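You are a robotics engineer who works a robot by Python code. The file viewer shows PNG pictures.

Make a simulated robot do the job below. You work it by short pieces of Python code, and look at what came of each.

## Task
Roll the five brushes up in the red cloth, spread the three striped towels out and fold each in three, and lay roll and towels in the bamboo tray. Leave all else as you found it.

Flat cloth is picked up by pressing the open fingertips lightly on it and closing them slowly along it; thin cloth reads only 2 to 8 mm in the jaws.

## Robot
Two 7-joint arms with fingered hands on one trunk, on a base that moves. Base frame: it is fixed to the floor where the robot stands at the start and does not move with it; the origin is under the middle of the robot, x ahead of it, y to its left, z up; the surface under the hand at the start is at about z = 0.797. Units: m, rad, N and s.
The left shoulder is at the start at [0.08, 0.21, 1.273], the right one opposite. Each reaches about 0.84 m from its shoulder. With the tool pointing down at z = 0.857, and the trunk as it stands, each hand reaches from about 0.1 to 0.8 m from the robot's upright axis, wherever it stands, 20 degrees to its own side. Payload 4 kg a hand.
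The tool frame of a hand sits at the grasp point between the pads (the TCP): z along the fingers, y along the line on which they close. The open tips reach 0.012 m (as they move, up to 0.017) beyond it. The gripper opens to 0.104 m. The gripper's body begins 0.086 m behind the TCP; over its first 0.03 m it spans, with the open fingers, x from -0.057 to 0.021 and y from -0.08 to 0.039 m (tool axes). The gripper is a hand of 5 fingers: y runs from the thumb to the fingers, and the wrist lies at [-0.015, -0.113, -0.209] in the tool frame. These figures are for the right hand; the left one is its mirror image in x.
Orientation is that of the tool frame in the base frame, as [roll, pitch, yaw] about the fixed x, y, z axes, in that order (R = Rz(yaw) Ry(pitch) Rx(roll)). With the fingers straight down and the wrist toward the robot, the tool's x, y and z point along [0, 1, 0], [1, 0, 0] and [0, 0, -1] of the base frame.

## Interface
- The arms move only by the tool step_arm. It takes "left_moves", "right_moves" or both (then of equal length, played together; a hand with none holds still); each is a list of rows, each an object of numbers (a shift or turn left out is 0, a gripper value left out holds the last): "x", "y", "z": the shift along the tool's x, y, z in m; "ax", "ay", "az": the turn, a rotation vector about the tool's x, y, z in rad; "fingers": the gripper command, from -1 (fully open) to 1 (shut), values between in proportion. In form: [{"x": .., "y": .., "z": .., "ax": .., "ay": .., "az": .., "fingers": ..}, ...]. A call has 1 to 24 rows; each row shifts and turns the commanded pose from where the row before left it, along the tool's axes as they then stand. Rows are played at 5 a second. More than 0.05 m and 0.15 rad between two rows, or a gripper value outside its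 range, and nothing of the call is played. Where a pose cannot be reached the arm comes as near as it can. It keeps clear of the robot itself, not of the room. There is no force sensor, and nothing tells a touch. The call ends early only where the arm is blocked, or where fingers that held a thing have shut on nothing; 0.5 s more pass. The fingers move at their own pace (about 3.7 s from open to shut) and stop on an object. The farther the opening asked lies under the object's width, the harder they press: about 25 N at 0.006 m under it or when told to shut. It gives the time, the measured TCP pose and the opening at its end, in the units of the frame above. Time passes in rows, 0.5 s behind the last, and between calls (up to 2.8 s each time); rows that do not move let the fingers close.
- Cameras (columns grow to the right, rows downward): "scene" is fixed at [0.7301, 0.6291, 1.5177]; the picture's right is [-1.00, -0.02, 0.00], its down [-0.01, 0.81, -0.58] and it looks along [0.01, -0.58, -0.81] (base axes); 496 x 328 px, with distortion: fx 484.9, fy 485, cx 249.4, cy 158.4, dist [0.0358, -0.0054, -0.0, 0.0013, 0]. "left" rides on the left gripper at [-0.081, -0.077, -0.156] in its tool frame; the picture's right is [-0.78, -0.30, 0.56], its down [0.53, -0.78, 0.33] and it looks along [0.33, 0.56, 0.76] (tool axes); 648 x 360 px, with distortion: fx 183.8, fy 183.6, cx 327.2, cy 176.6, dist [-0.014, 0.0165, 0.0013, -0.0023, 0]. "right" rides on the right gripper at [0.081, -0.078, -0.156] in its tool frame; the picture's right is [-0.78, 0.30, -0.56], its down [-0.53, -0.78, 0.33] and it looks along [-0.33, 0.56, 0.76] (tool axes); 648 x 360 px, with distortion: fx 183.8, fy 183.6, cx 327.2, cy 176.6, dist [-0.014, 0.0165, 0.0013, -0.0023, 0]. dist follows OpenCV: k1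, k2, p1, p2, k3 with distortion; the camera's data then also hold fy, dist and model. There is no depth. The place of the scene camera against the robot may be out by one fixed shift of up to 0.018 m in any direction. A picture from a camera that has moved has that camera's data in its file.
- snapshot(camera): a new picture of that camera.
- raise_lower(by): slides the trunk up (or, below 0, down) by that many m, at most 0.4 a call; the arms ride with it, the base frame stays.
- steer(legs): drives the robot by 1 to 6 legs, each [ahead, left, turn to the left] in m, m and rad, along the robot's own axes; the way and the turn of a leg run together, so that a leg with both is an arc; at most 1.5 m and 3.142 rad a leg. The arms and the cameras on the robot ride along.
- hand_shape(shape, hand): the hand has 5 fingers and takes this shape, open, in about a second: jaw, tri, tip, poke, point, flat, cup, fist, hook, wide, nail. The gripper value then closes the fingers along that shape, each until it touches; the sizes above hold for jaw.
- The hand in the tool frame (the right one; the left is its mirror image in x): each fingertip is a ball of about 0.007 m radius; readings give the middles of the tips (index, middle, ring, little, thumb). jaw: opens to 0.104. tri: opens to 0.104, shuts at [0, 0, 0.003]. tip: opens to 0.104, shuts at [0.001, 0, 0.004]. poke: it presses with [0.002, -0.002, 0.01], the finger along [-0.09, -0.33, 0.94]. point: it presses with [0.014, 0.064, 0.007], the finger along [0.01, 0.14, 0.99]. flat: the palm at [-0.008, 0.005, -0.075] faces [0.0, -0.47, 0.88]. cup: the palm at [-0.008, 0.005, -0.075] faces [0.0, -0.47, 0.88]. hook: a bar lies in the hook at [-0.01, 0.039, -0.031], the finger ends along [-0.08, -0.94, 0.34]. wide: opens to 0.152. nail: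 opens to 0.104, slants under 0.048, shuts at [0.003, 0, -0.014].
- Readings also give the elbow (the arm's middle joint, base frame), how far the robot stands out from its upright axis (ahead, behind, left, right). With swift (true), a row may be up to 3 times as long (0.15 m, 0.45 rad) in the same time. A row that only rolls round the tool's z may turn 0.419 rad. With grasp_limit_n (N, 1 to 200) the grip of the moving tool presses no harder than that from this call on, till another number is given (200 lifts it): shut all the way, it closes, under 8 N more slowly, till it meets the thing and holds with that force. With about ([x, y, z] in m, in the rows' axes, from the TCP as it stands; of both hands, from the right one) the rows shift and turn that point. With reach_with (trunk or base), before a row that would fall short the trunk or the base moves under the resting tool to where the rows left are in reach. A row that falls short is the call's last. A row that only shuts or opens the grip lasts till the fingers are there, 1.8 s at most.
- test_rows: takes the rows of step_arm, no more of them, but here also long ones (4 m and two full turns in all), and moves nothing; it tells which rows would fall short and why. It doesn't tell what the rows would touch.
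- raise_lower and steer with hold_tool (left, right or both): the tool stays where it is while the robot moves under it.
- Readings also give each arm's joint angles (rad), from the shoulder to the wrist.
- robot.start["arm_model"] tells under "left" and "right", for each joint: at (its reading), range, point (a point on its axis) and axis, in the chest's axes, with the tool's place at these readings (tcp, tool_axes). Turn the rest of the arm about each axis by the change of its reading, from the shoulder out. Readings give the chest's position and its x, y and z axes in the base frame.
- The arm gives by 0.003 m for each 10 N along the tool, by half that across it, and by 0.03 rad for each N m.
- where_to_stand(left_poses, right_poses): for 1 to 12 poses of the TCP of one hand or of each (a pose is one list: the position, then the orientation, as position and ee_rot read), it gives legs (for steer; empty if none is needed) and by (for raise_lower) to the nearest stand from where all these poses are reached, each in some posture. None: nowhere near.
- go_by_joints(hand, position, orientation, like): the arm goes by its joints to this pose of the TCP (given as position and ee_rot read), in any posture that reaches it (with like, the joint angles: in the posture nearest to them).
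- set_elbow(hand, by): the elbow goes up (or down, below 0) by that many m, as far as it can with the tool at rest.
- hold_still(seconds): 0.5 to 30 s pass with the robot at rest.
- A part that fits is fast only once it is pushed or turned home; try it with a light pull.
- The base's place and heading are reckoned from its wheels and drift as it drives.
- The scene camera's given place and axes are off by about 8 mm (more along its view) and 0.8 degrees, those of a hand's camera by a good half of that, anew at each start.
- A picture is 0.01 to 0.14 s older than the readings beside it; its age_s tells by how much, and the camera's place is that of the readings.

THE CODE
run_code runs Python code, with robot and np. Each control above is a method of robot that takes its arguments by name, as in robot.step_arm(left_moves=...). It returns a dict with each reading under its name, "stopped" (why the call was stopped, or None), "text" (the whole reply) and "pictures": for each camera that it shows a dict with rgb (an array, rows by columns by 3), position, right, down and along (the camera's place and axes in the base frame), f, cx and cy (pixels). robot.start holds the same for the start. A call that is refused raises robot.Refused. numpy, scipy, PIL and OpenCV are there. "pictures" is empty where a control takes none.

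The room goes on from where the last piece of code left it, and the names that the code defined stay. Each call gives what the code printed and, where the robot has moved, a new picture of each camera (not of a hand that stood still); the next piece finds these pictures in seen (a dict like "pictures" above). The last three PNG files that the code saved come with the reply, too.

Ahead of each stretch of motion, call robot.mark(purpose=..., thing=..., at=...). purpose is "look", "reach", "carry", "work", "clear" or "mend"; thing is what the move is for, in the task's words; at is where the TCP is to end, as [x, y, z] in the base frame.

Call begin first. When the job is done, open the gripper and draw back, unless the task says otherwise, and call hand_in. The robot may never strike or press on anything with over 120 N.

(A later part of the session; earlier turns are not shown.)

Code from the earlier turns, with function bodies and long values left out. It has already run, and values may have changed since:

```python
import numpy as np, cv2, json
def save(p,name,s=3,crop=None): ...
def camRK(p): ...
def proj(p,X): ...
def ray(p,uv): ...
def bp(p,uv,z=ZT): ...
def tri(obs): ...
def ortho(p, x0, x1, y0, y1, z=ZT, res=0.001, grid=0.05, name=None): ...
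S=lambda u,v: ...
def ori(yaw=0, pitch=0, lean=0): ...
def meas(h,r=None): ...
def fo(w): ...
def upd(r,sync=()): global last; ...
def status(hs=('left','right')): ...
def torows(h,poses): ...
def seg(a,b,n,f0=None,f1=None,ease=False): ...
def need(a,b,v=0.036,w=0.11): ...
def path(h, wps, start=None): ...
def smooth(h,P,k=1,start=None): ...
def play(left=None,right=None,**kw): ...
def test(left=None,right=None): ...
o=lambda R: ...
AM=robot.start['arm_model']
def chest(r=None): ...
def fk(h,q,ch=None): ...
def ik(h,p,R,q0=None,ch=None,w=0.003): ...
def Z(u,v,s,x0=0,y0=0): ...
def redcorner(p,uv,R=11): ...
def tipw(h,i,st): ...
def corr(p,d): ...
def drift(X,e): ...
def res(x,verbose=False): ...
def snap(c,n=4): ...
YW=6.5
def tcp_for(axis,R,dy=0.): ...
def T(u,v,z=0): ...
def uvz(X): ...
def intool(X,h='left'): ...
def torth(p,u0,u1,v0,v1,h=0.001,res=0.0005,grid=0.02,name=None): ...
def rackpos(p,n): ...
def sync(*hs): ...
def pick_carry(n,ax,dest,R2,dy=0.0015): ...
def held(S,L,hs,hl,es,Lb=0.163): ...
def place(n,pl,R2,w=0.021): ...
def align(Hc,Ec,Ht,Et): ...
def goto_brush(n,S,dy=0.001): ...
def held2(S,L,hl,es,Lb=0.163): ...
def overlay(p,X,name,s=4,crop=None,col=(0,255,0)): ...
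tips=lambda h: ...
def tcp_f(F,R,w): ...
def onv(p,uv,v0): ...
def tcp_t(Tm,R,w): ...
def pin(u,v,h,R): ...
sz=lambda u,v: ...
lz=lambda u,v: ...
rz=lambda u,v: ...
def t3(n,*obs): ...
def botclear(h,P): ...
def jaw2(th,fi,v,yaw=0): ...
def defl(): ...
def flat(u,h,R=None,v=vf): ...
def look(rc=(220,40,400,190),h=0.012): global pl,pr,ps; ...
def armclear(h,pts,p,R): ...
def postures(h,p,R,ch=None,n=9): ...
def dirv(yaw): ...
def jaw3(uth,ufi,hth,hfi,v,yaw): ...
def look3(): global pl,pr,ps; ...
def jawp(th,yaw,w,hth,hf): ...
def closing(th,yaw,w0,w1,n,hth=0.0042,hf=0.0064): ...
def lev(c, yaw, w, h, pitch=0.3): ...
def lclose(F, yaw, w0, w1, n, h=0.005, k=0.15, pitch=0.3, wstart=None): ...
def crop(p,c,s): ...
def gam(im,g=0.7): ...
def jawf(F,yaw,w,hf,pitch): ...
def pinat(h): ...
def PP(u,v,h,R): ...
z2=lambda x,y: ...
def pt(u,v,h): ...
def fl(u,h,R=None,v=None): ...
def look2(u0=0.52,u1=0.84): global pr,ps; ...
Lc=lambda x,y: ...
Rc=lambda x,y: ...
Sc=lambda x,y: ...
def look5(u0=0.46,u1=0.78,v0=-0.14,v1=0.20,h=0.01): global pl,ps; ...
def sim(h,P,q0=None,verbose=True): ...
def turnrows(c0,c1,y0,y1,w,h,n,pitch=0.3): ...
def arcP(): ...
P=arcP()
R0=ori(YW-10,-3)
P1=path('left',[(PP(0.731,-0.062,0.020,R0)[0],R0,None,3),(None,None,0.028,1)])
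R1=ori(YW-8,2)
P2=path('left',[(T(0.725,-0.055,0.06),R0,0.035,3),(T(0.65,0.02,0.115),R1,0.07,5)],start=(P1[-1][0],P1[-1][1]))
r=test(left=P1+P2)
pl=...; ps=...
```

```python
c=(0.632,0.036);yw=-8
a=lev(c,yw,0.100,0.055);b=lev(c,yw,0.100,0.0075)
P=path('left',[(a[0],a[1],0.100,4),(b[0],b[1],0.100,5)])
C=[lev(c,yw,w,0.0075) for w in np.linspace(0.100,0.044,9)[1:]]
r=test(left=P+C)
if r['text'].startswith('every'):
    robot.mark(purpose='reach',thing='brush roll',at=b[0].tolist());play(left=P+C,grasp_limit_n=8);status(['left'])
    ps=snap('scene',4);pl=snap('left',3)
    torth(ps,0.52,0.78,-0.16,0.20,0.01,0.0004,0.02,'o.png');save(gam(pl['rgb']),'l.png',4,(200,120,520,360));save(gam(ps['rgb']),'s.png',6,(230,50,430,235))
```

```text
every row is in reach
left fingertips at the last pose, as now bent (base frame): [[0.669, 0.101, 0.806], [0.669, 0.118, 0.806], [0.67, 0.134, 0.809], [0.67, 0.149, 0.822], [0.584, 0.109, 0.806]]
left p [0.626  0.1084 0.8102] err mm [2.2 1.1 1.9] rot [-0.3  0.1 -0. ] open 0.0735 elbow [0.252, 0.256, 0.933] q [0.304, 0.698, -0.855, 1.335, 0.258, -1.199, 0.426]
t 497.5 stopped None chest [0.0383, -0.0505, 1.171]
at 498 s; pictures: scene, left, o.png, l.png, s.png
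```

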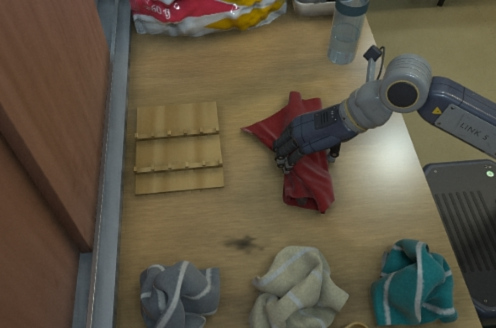

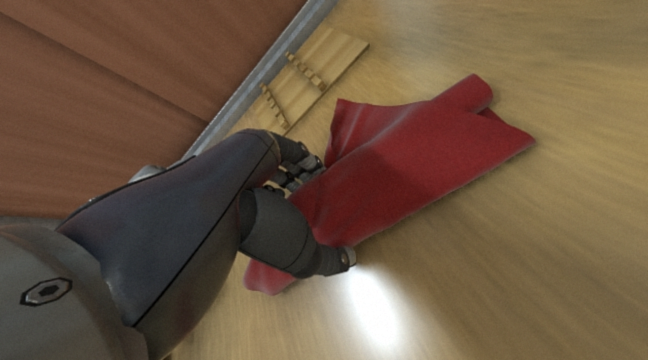

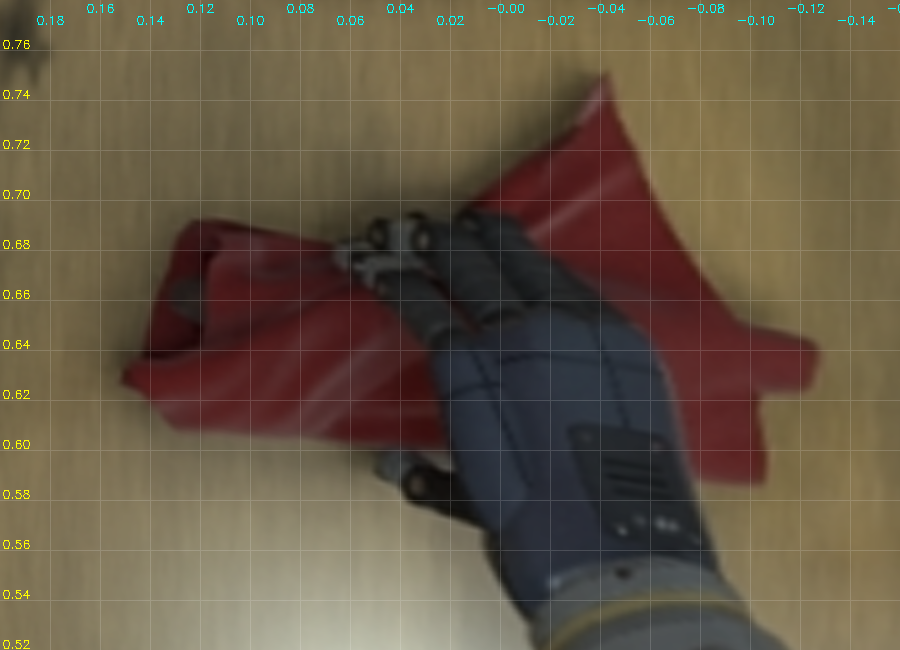

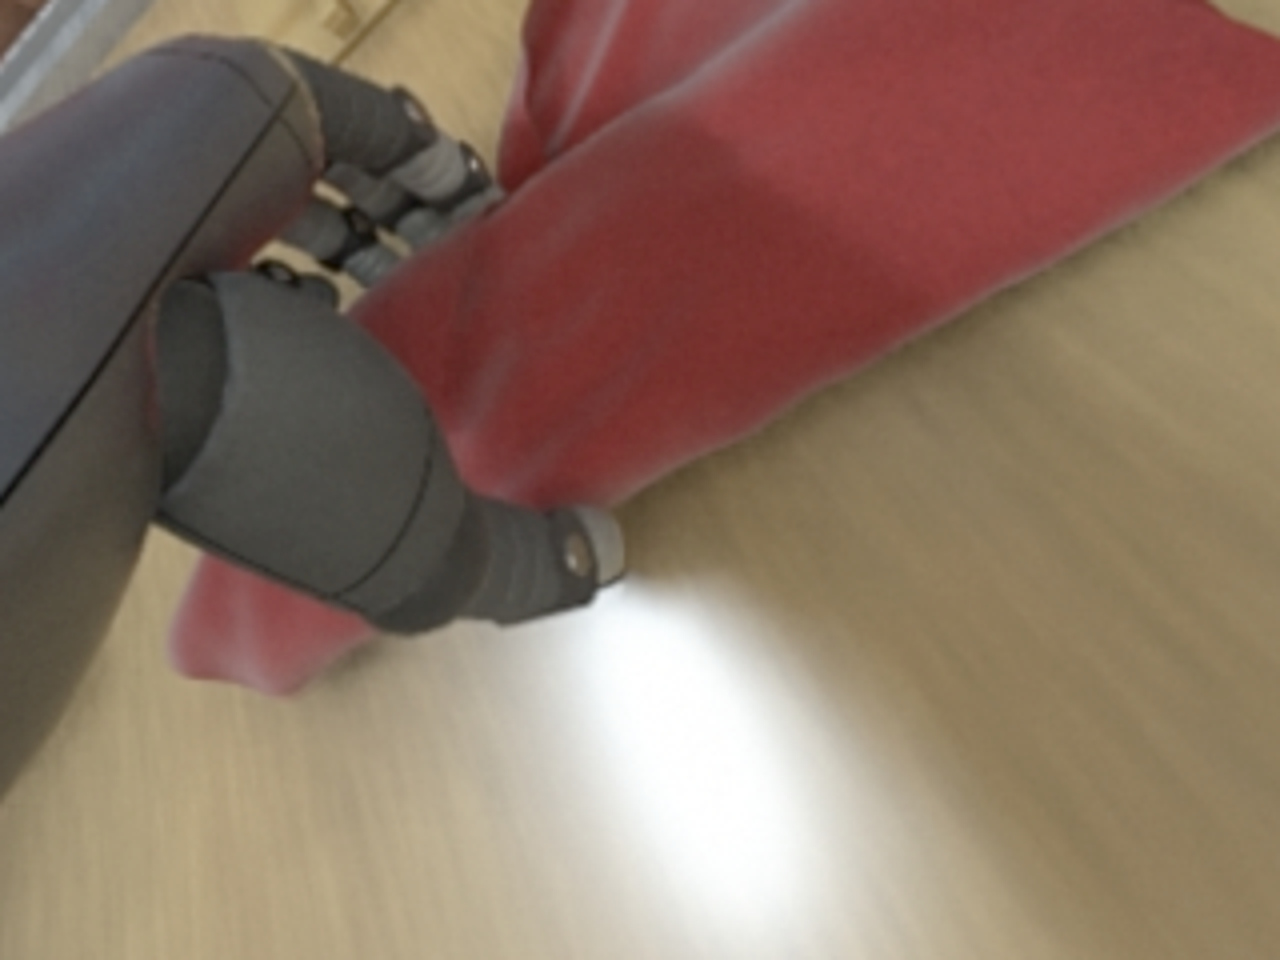

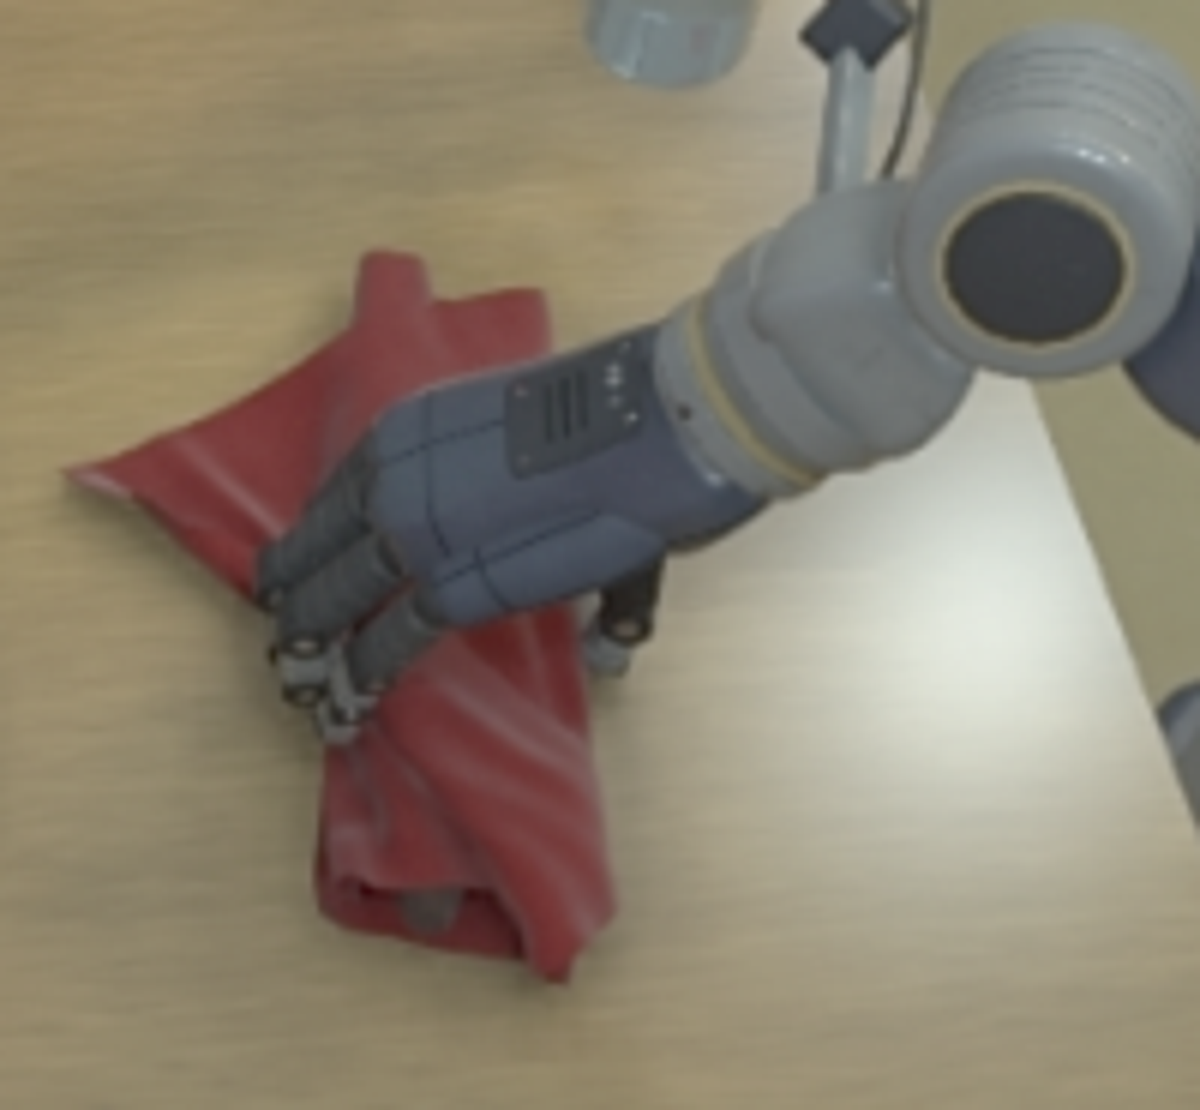

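```python
r=upd(robot.snapshot(camera='left'));status(['left']);print([uvz(t).round(4) for t in tips('left')])
```

```text
left p [0.626  0.1084 0.8102] err mm [2.2 1.1 1.9] rot [-0.3  0.1 -0. ] open 0.0735 elbow [0.252, 0.256, 0.933] q [0.304, 0.698, -0.855, 1.335, 0.258, -1.199, 0.426]
t 497.5 stopped None chest [0.0383, -0.0505, 1.171]
[array([0.6759, 0.0252, 0.0096]), array([0.6784, 0.0416, 0.0097]), array([0.6782, 0.0579, 0.0137]), array([0.6814, 0.0736, 0.0257]), array([0.5942, 0.0421, 0.0084])]
at 501 s; pictures: none, as the robot has not moved
```

```python
robot.mark(purpose='work',thing='brush roll',at=b[0].tolist())
C=[lev(c,yw,0.040,0.007)]*5
play(left=C,grasp_limit_n=16);status(['left'])
ps=snap('scene',4);pl=snap('left',3)
save(gam(pl['rgb']),'l.png',4,(200,120,520,360));save(gam(ps['rgb']),'s.png',6,(230,50,430,235));status(['left'])
```

```text
left p [0.6261 0.1083 0.81  ] err mm [2.3 1.  2.2] rot [-0.3  0.1 -0.1] open 0.0408 elbow [0.252, 0.256, 0.933] q [0.304, 0.698, -0.855, 1.335, 0.257, -1.199, 0.428]
t 501.9 stopped None chest [0.0384, -0.0505, 1.171]
left p [0.6261 0.1083 0.81  ] err mm [2.3 1.  2.2] rot [-0.3  0.1 -0.1] open 0.0408 elbow [0.252, 0.256, 0.933] q [0.304, 0.698, -0.855, 1.335, 0.257, -1.199, 0.428]
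t 501.9 stopped None chest [0.0384, -0.0505, 1.171]
at 502 s; pictures: scene, left, l.png, s.png
```

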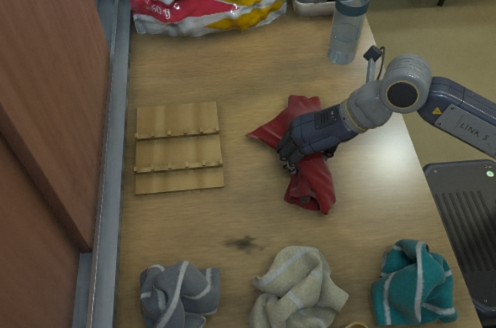

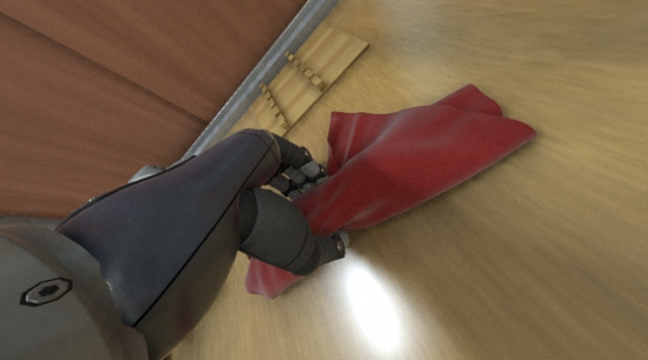

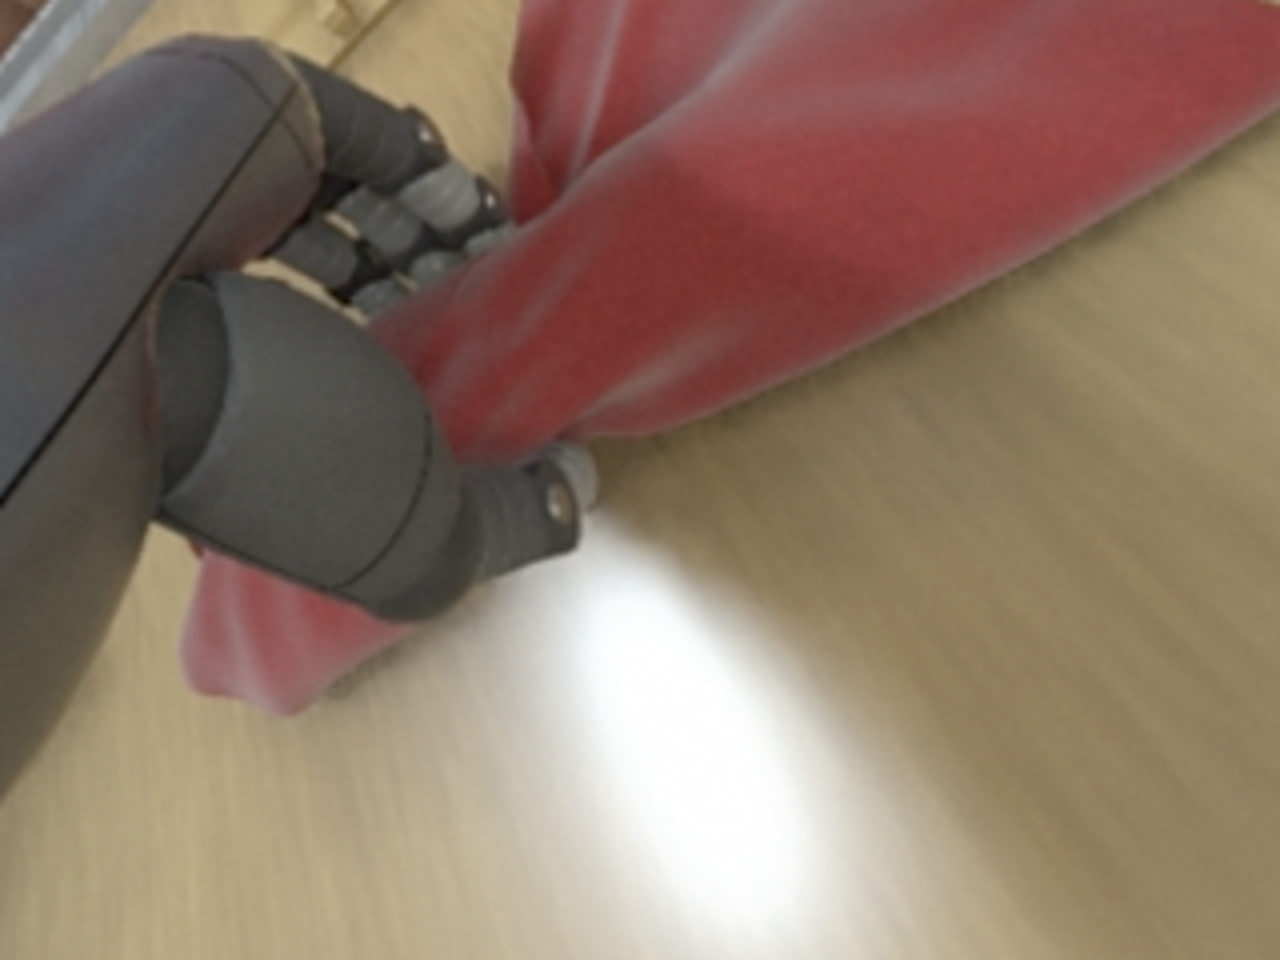

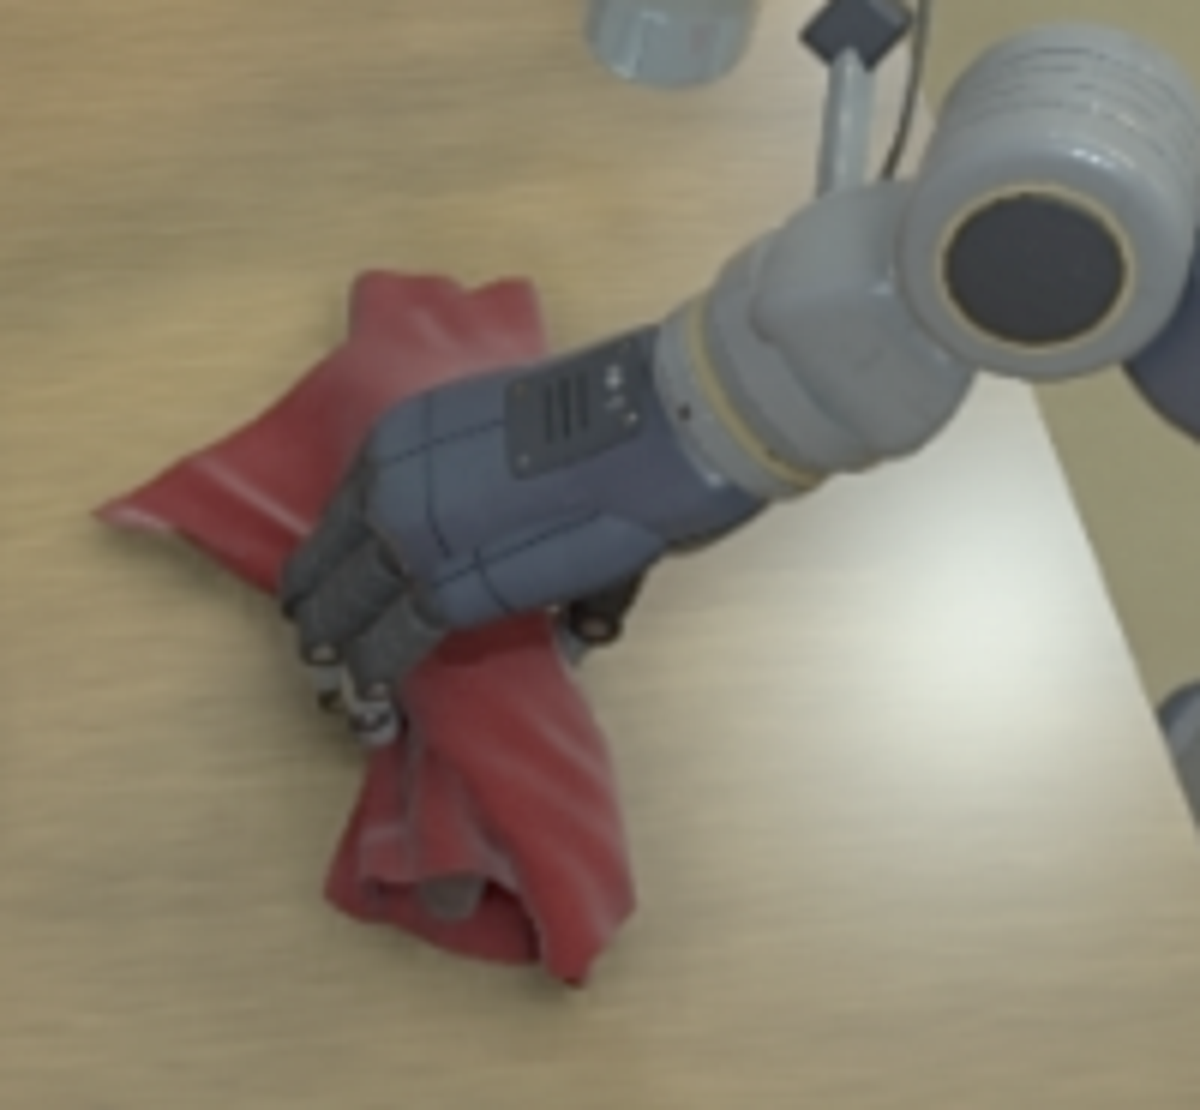

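```python
C=[lev(c,yw,0.020,0.007)]*5
play(left=C,grasp_limit_n=12);status(['left'])
a=lev(c,yw,0.02,0.04)
robot.mark(purpose='work',thing='brush roll',at=a[0].tolist())
play(left=path('left',[(a[0],a[1],None,5)]));status(['left'])
ps=snap('scene',4);pl=snap('left',3)
save(gam(pl['rgb']),'l.png',4,(200,100,560,360));save(gam(ps['rgb']),'s.png',6,(230,50,430,235));status(['left'])
```

```text
left p [0.6265 0.1083 0.8114] err mm [2.7 1.  3.6] rot [-0.1  0.  -0. ] open 0.0189 elbow [0.253, 0.256, 0.934] q [0.302, 0.703, -0.852, 1.332, 0.265, -1.204, 0.424]
t 504.2 stopped None chest [0.0381, -0.0507, 1.171]
left p [0.6259 0.1083 0.842 ] err mm [2.1 1.  1.2] rot [-0.   0.1 -0.1] open 0.0186 elbow [0.263, 0.258, 0.942] q [0.293, 0.747, -0.827, 1.381, 0.286, -1.292, 0.424]
t 505.8 stopped None chest [0.0386, -0.0505, 1.171]
left p [0.6259 0.1083 0.842 ] err mm [2.1 1.  1.2] rot [-0.   0.1 -0.1] open 0.0186 elbow [0.263, 0.258, 0.942] q [0.293, 0.747, -0.827, 1.381, 0.286, -1.292, 0.424]
t 505.8 stopped None chest [0.0386, -0.0505, 1.171]
at 507 s; pictures: scene, left, l.png, s.png
```

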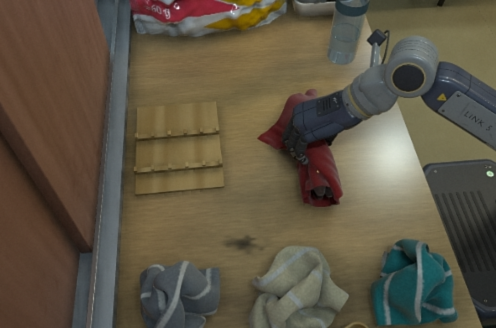

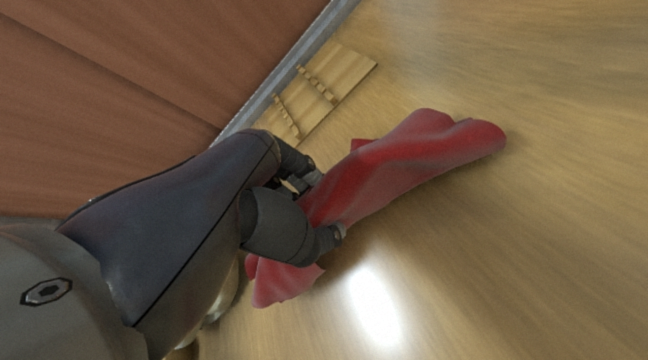

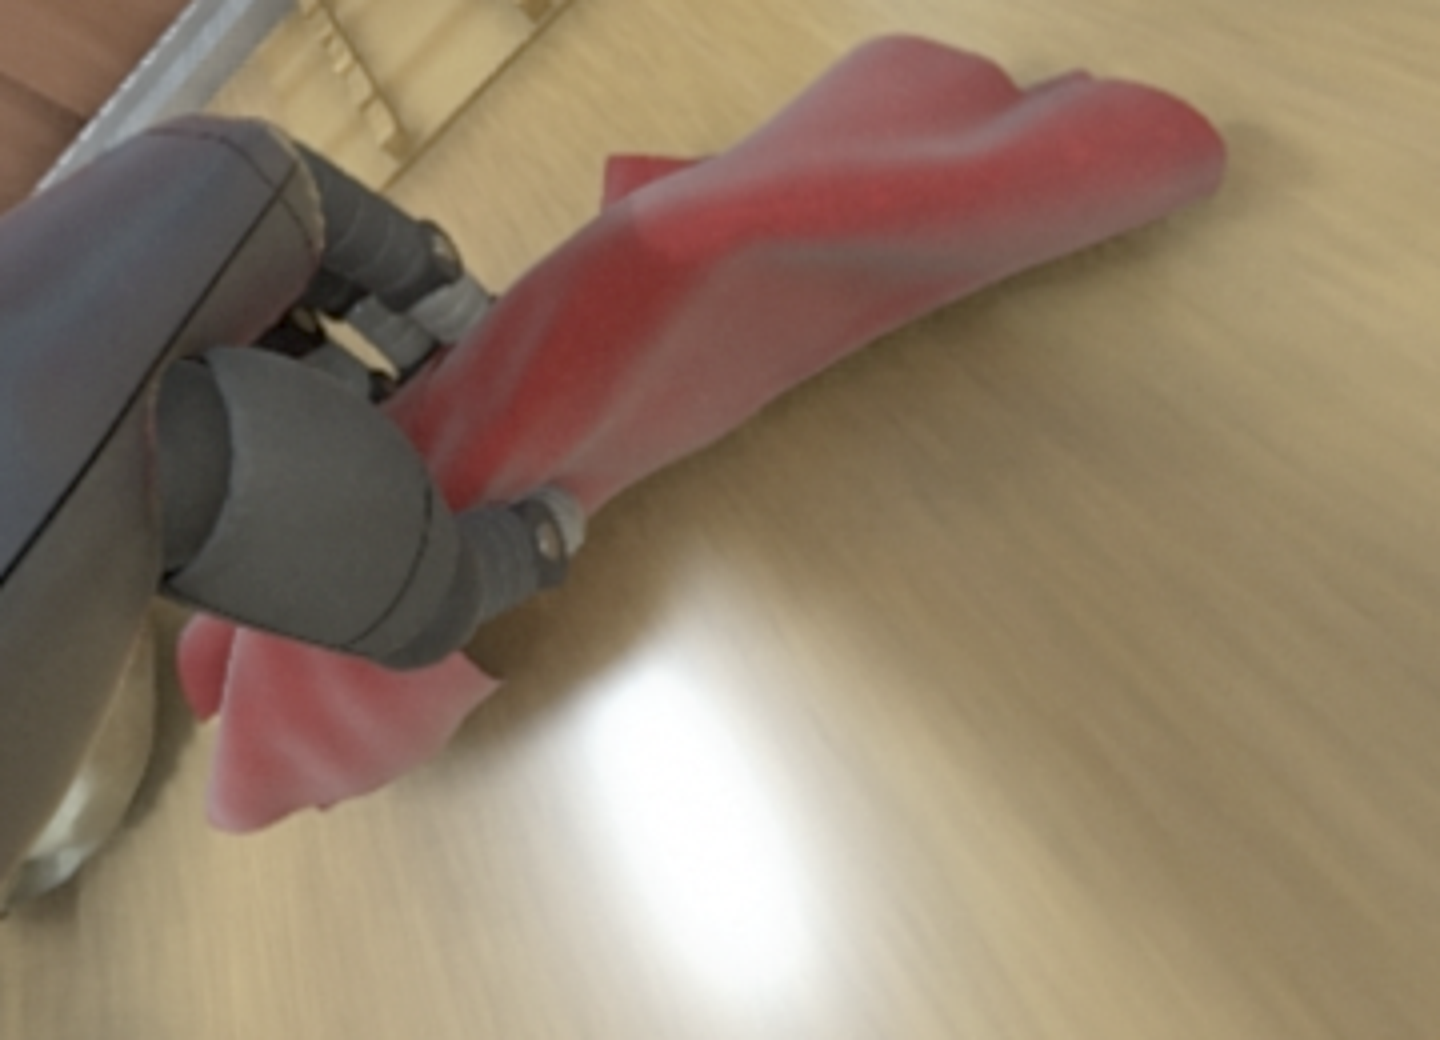

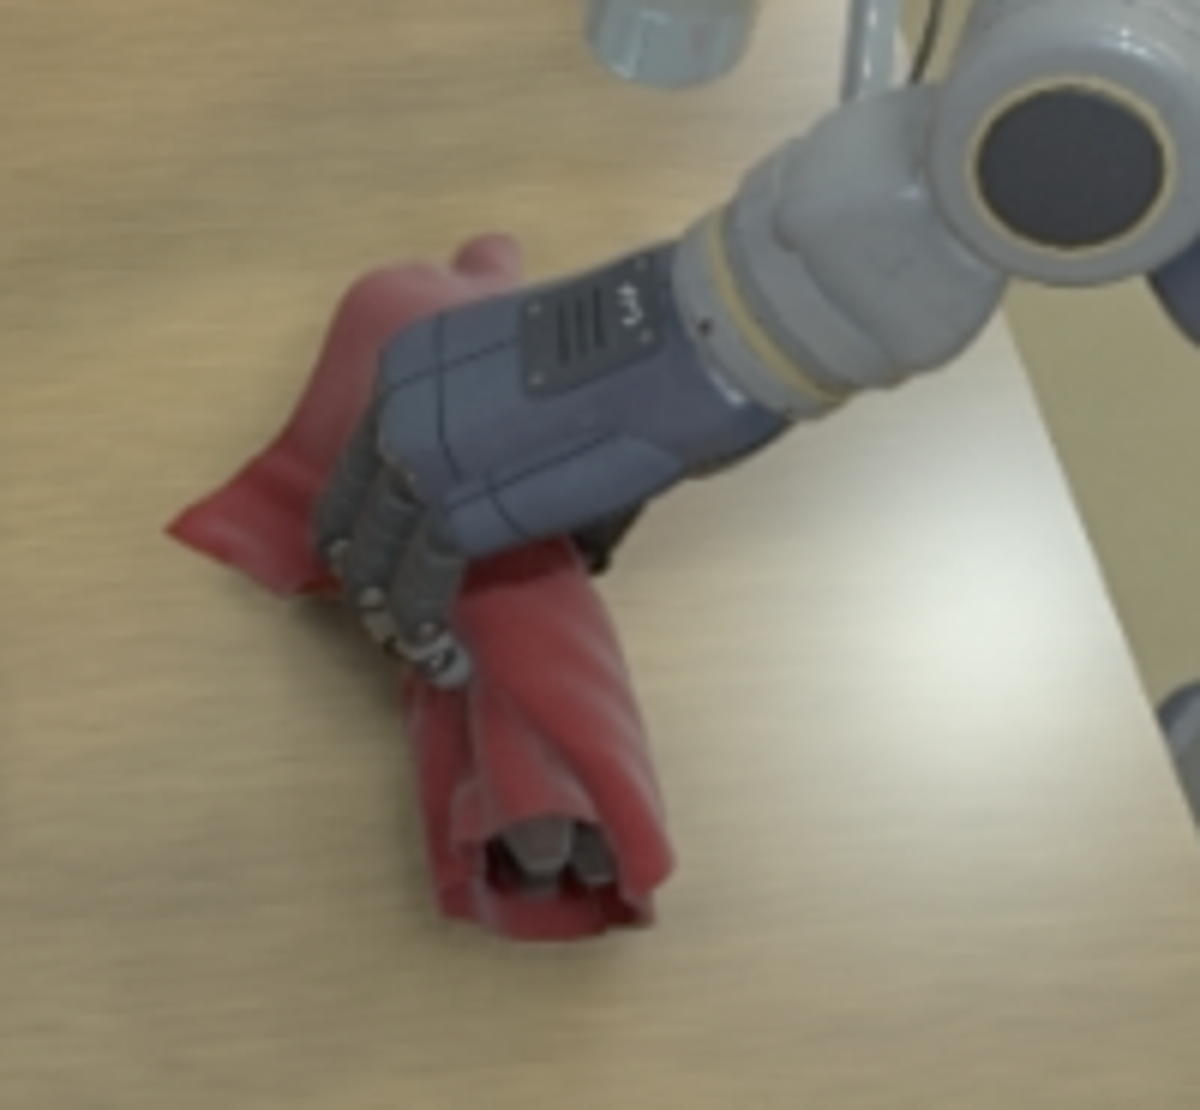

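```python
a=lev((0.615,0.036),-10,0.02,0.085)
robot.mark(purpose='work',thing='brush roll',at=a[0].tolist())
play(left=path('left',[(a[0],a[1],None,6)]));status(['left'])
ps=snap('scene',4);pl=snap('left',3);pr=snap('right',3)
save(gam(pl['rgb']),'l.png',4,(200,100,560,360));save(gam(ps['rgb']),'s.png',6,(230,50,430,235));save(gam(pr['rgb']),'r.png',2)
```

```text
left p [0.609  0.1072 0.8877] err mm [2.  1.8 1.9] rot [-0.1  0.1 -0.2] open 0.0186 elbow [0.27, 0.267, 0.951] q [0.321, 0.792, -0.82, 1.506, 0.346, -1.428, 0.408]
t 508.4 stopped None chest [0.0387, -0.0504, 1.1709]
at 510 s; pictures: scene, left, l.png, s.png, r.png
```

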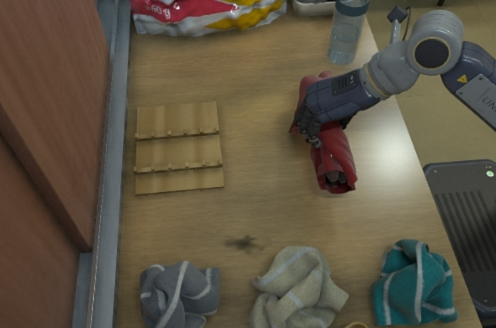

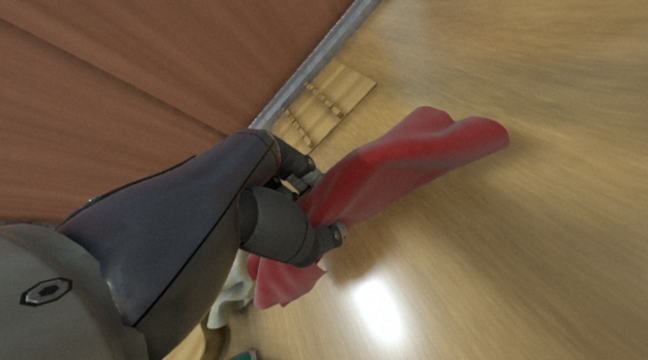

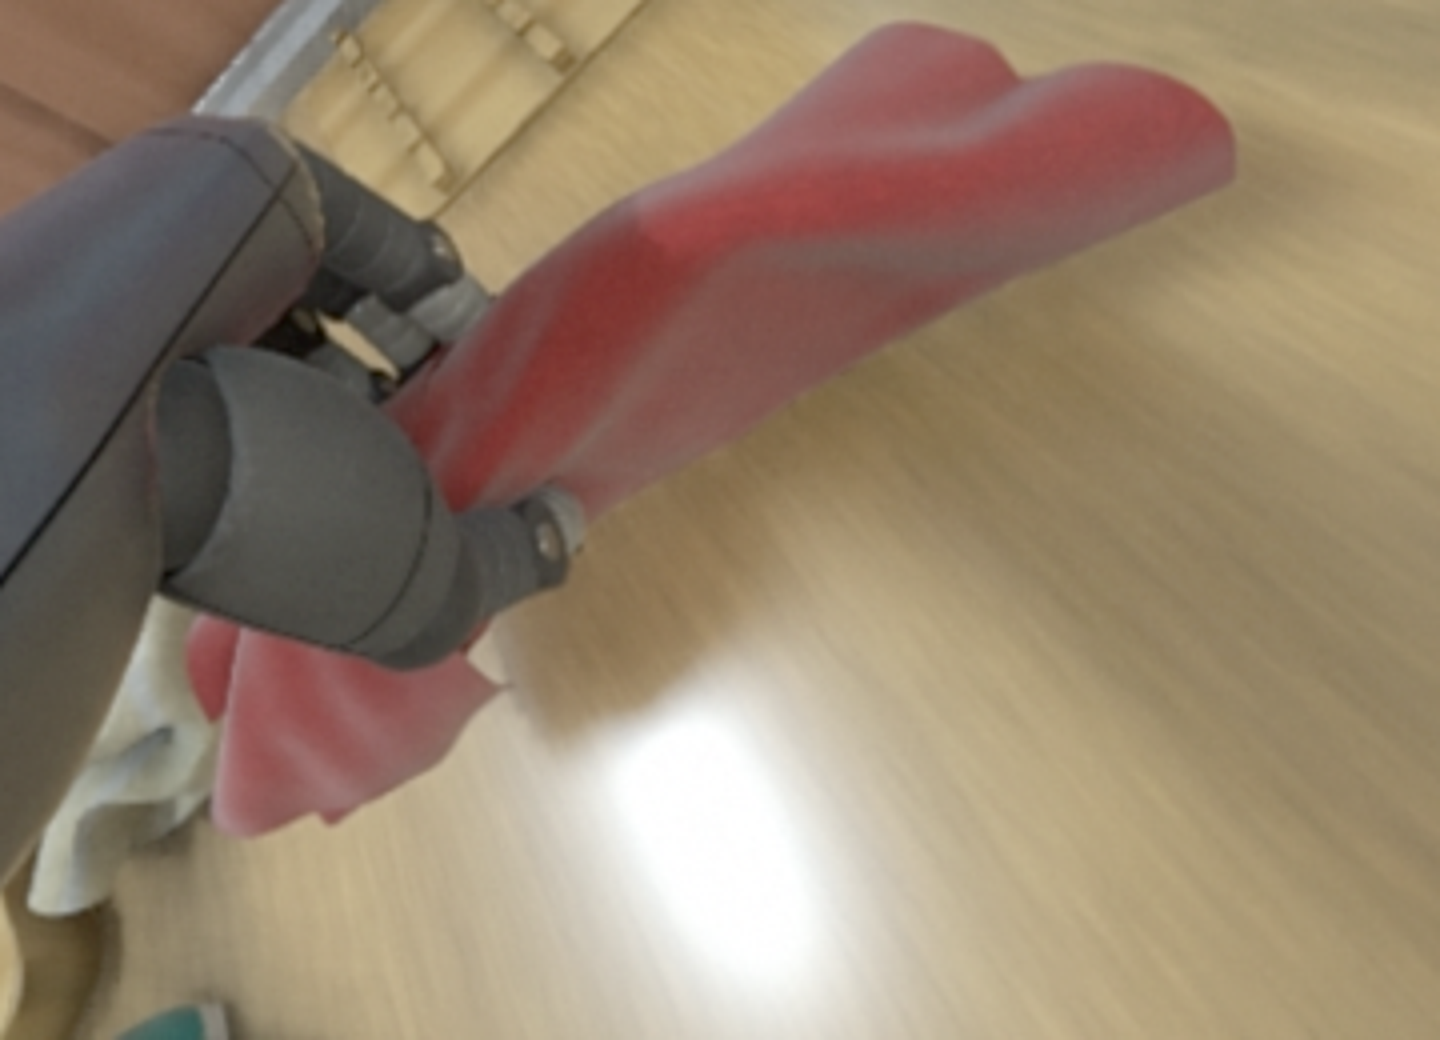

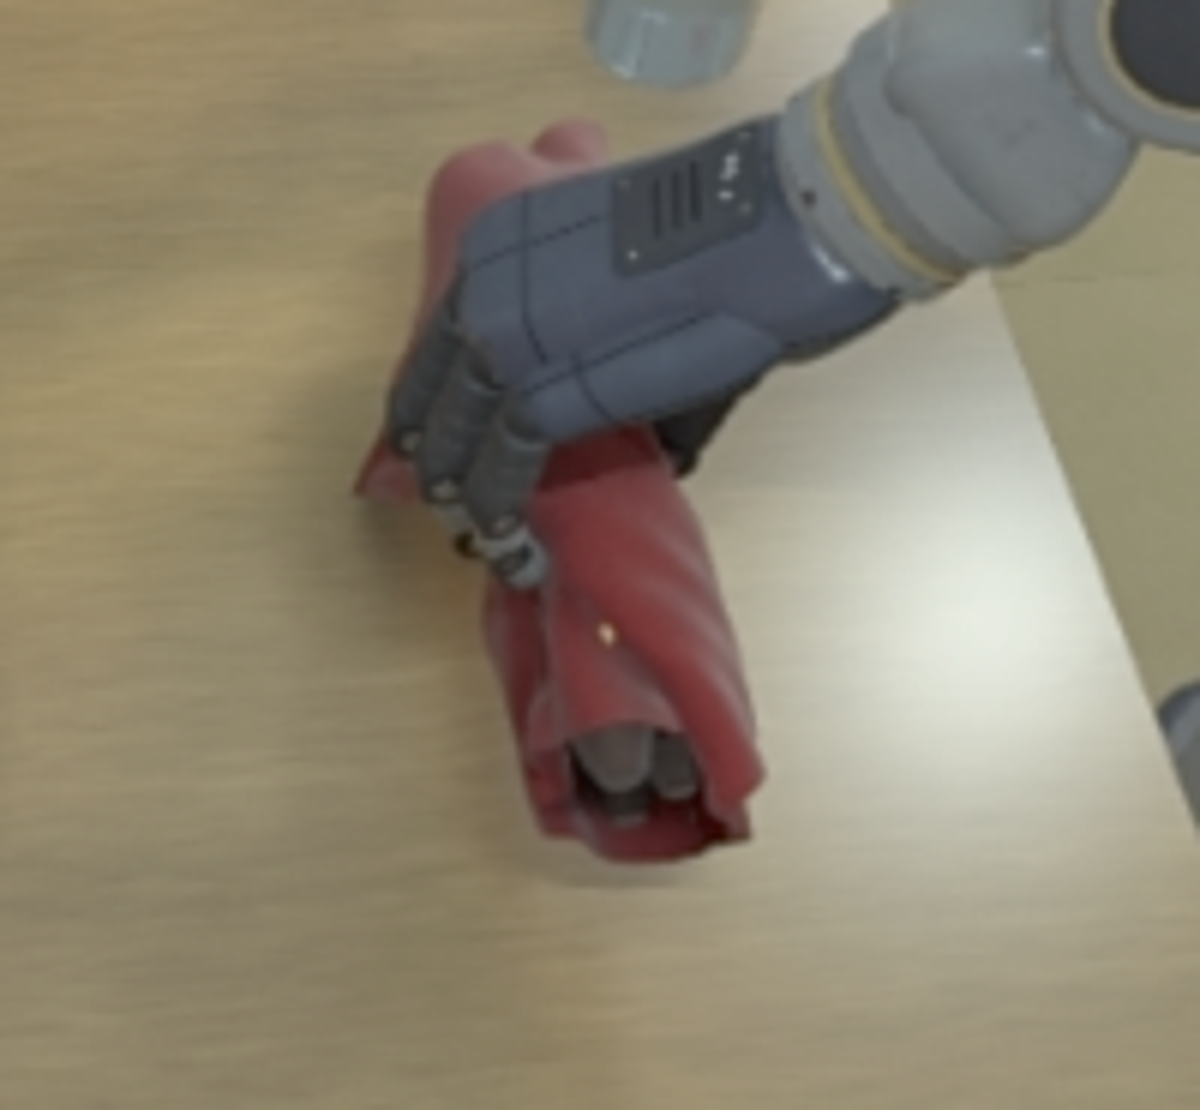

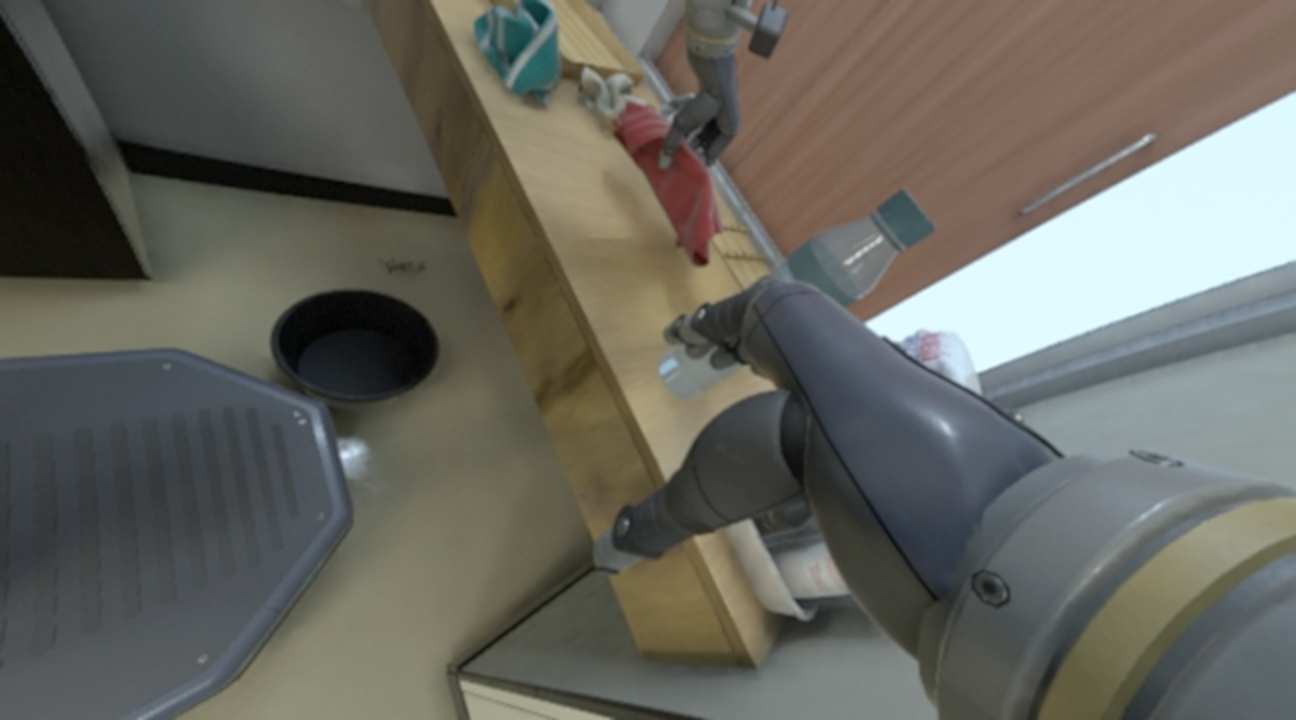

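```python
pr=snap('right',8);ps=snap('scene',6)
save(gam(pr['rgb']),'r.png',12,(290,35,390,145));save(gam(ps['rgb']),'s.png',12,(285,110,375,205))
print(uvz(pr['position']),uvz(pl['position']))
```

```text
[ 0.1916 -0.3003  0.2673] [ 0.5342 -0.0217  0.2302]
at 513 s; pictures: r.png, s.png
```

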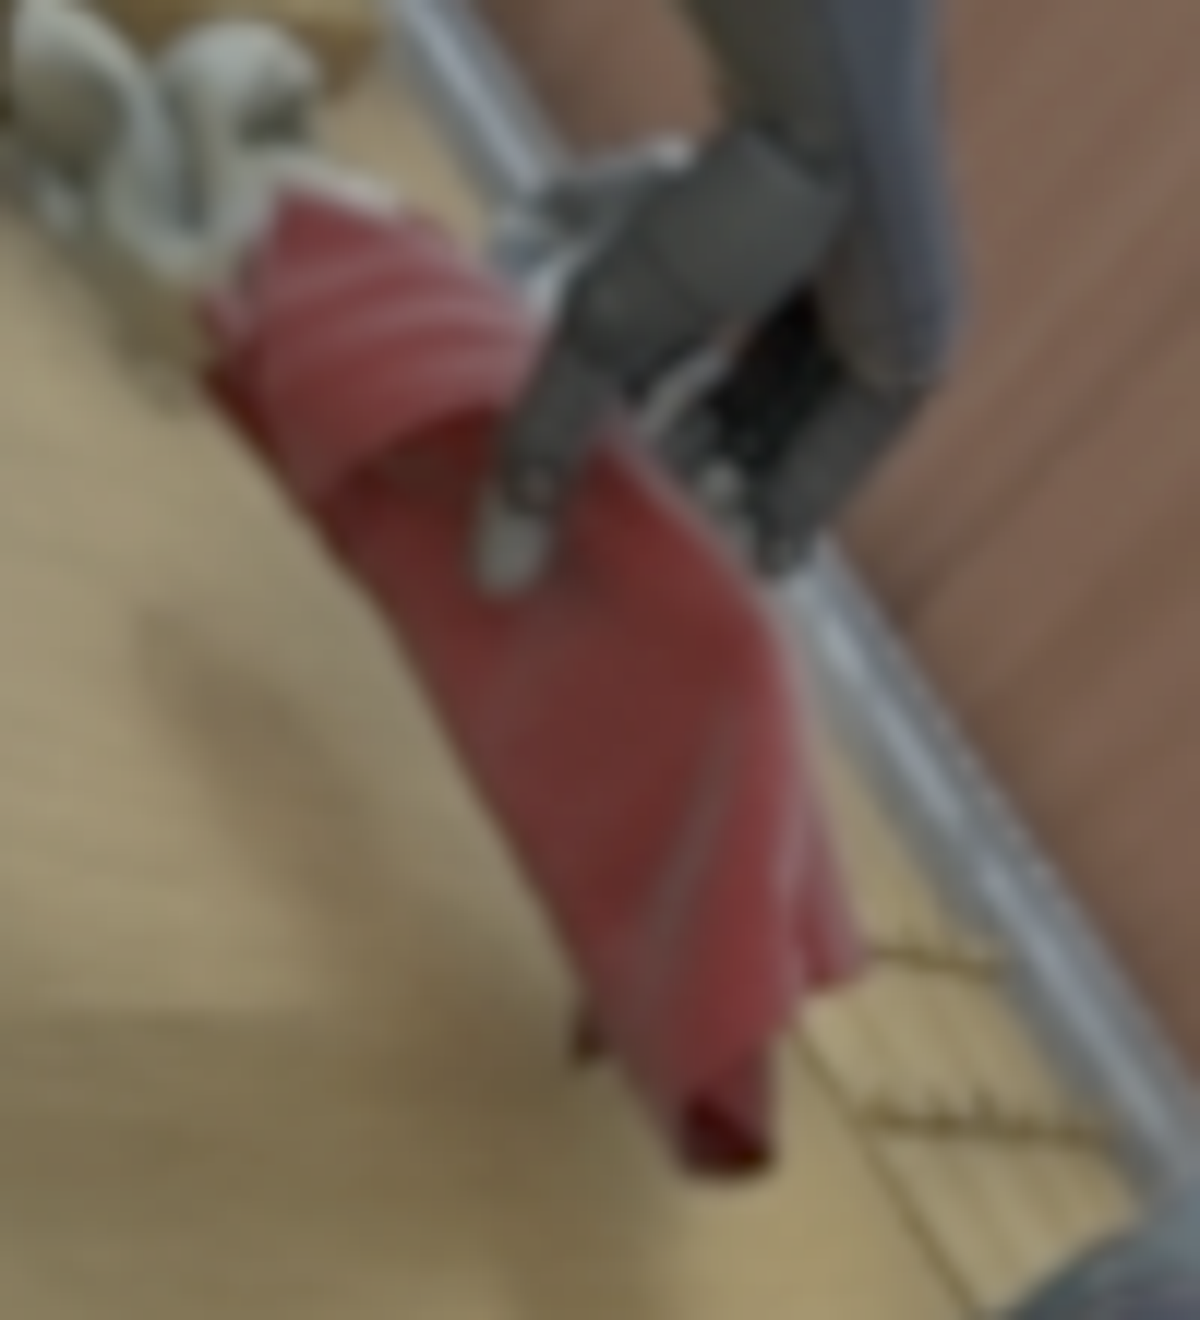

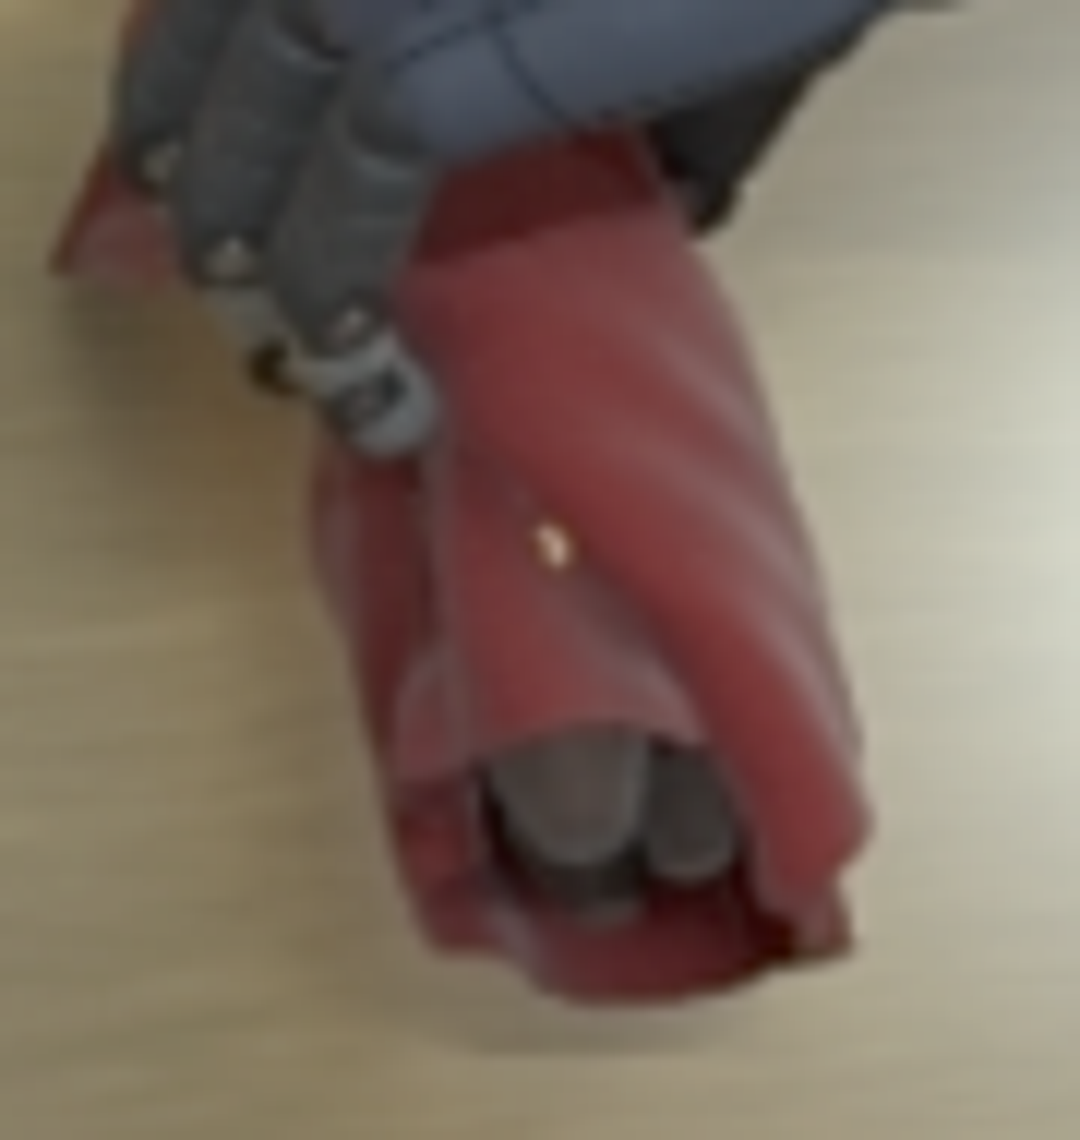

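```python
pl=snap('left',3)
t3('corner',(pl,(327.5,271.5)),(pr,(316.7,76.7)))
t3('hinge',(pl,(258.7,308.7)),(pr,(313.7,50.4)),(ps,(357,179.2)))
t3('bottomL',(pl,(283.5,305.5)),(pr,(307.2,60.5)),(ps,(355.8,188.8)))
t3('right end',(pl,(508,141)),(pr,(350.5,132.5)))
t3('apex',(ps,(289.5,132.5)),(pr,(338.3,122.8)))
print([uvz(t).round(4) for t in tips('left')])
```

```text
corner [0.581  0.0778 0.0644] [0.0013, 0.0013]
hinge [0.5842 0.1423 0.0951] [0.0016, 0.0006, 0.0012]
bottomL [0.5808 0.1413 0.0648] [0.0016, 0.0013, 0.0004]
right end [ 0.5826 -0.1111  0.0602] [0.0068, 0.0068]
apex [ 0.6588 -0.0277  0.0062] [0.0009, 0.0009]
[array([0.6296, 0.029 , 0.0868]), array([0.6339, 0.0458, 0.0874]), array([0.6328, 0.062 , 0.0911]), array([0.6354, 0.0772, 0.1038]), array([0.5984, 0.0409, 0.0877])]
at 513 s; pictures: none, as the robot has not moved
```

```python
a=lev((0.582,0.036),-20,0.02,0.036,-20);b=lev((0.584,0.036),-22,0.02,0.019,-28)
P=path('left',[(a[0],a[1],None,7),(b[0],b[1],None,4)])
r=test(left=P);sim('left',P);print(np.array(AM['left']['range']).round(2).tolist(),botclear('left',P))
if r['text'].startswith('every'):
    robot.mark(purpose='work',thing='brush roll',at=b[0].tolist());play(left=P);status(['left'])
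    ps=snap('scene',4);pl=snap('left',3);pr=snap('right',6)
    save(gam(pl['rgb']),'l.png',4,(200,100,560,360));save(gam(ps['rgb']),'s.png',6,(230,50,430,235));save(gam(pr['rgb']),'r.png',10,(260,35,390,165))
```

```text
every row is in reach
left fingertips at the last pose, as now bent (base frame): [[0.589, 0.094, 0.811], [0.595, 0.11, 0.811], [0.597, 0.126, 0.816], [0.606, 0.139, 0.826], [0.563, 0.107, 0.827]]
err 0.0000 bottle 0.206 margin 0.41 elbow_h 0.16 q [ 0.15  0.96 -0.81  1.02  0.63 -1.6   0.14]
[[-1.87, 1.87], [-1.15, 2.16], [-2.57, 2.57], [0.03, 2.57], [-2.86, 2.86], [-2.01, 2.01], [-3.0, 3.0]] 0.142
left p [0.5815 0.1019 0.8246] err mm [3.6 0.5 5.2] rot [-0.5 -0.   0.2] open 0.0183 elbow [0.317, 0.245, 0.989] q [0.152, 0.963, -0.798, 1.028, 0.621, -1.602, 0.133]
t 515.1 stopped None chest [0.0383, -0.0509, 1.1711]
at 517 s; pictures: scene, left, l.png, s.png, r.png
```

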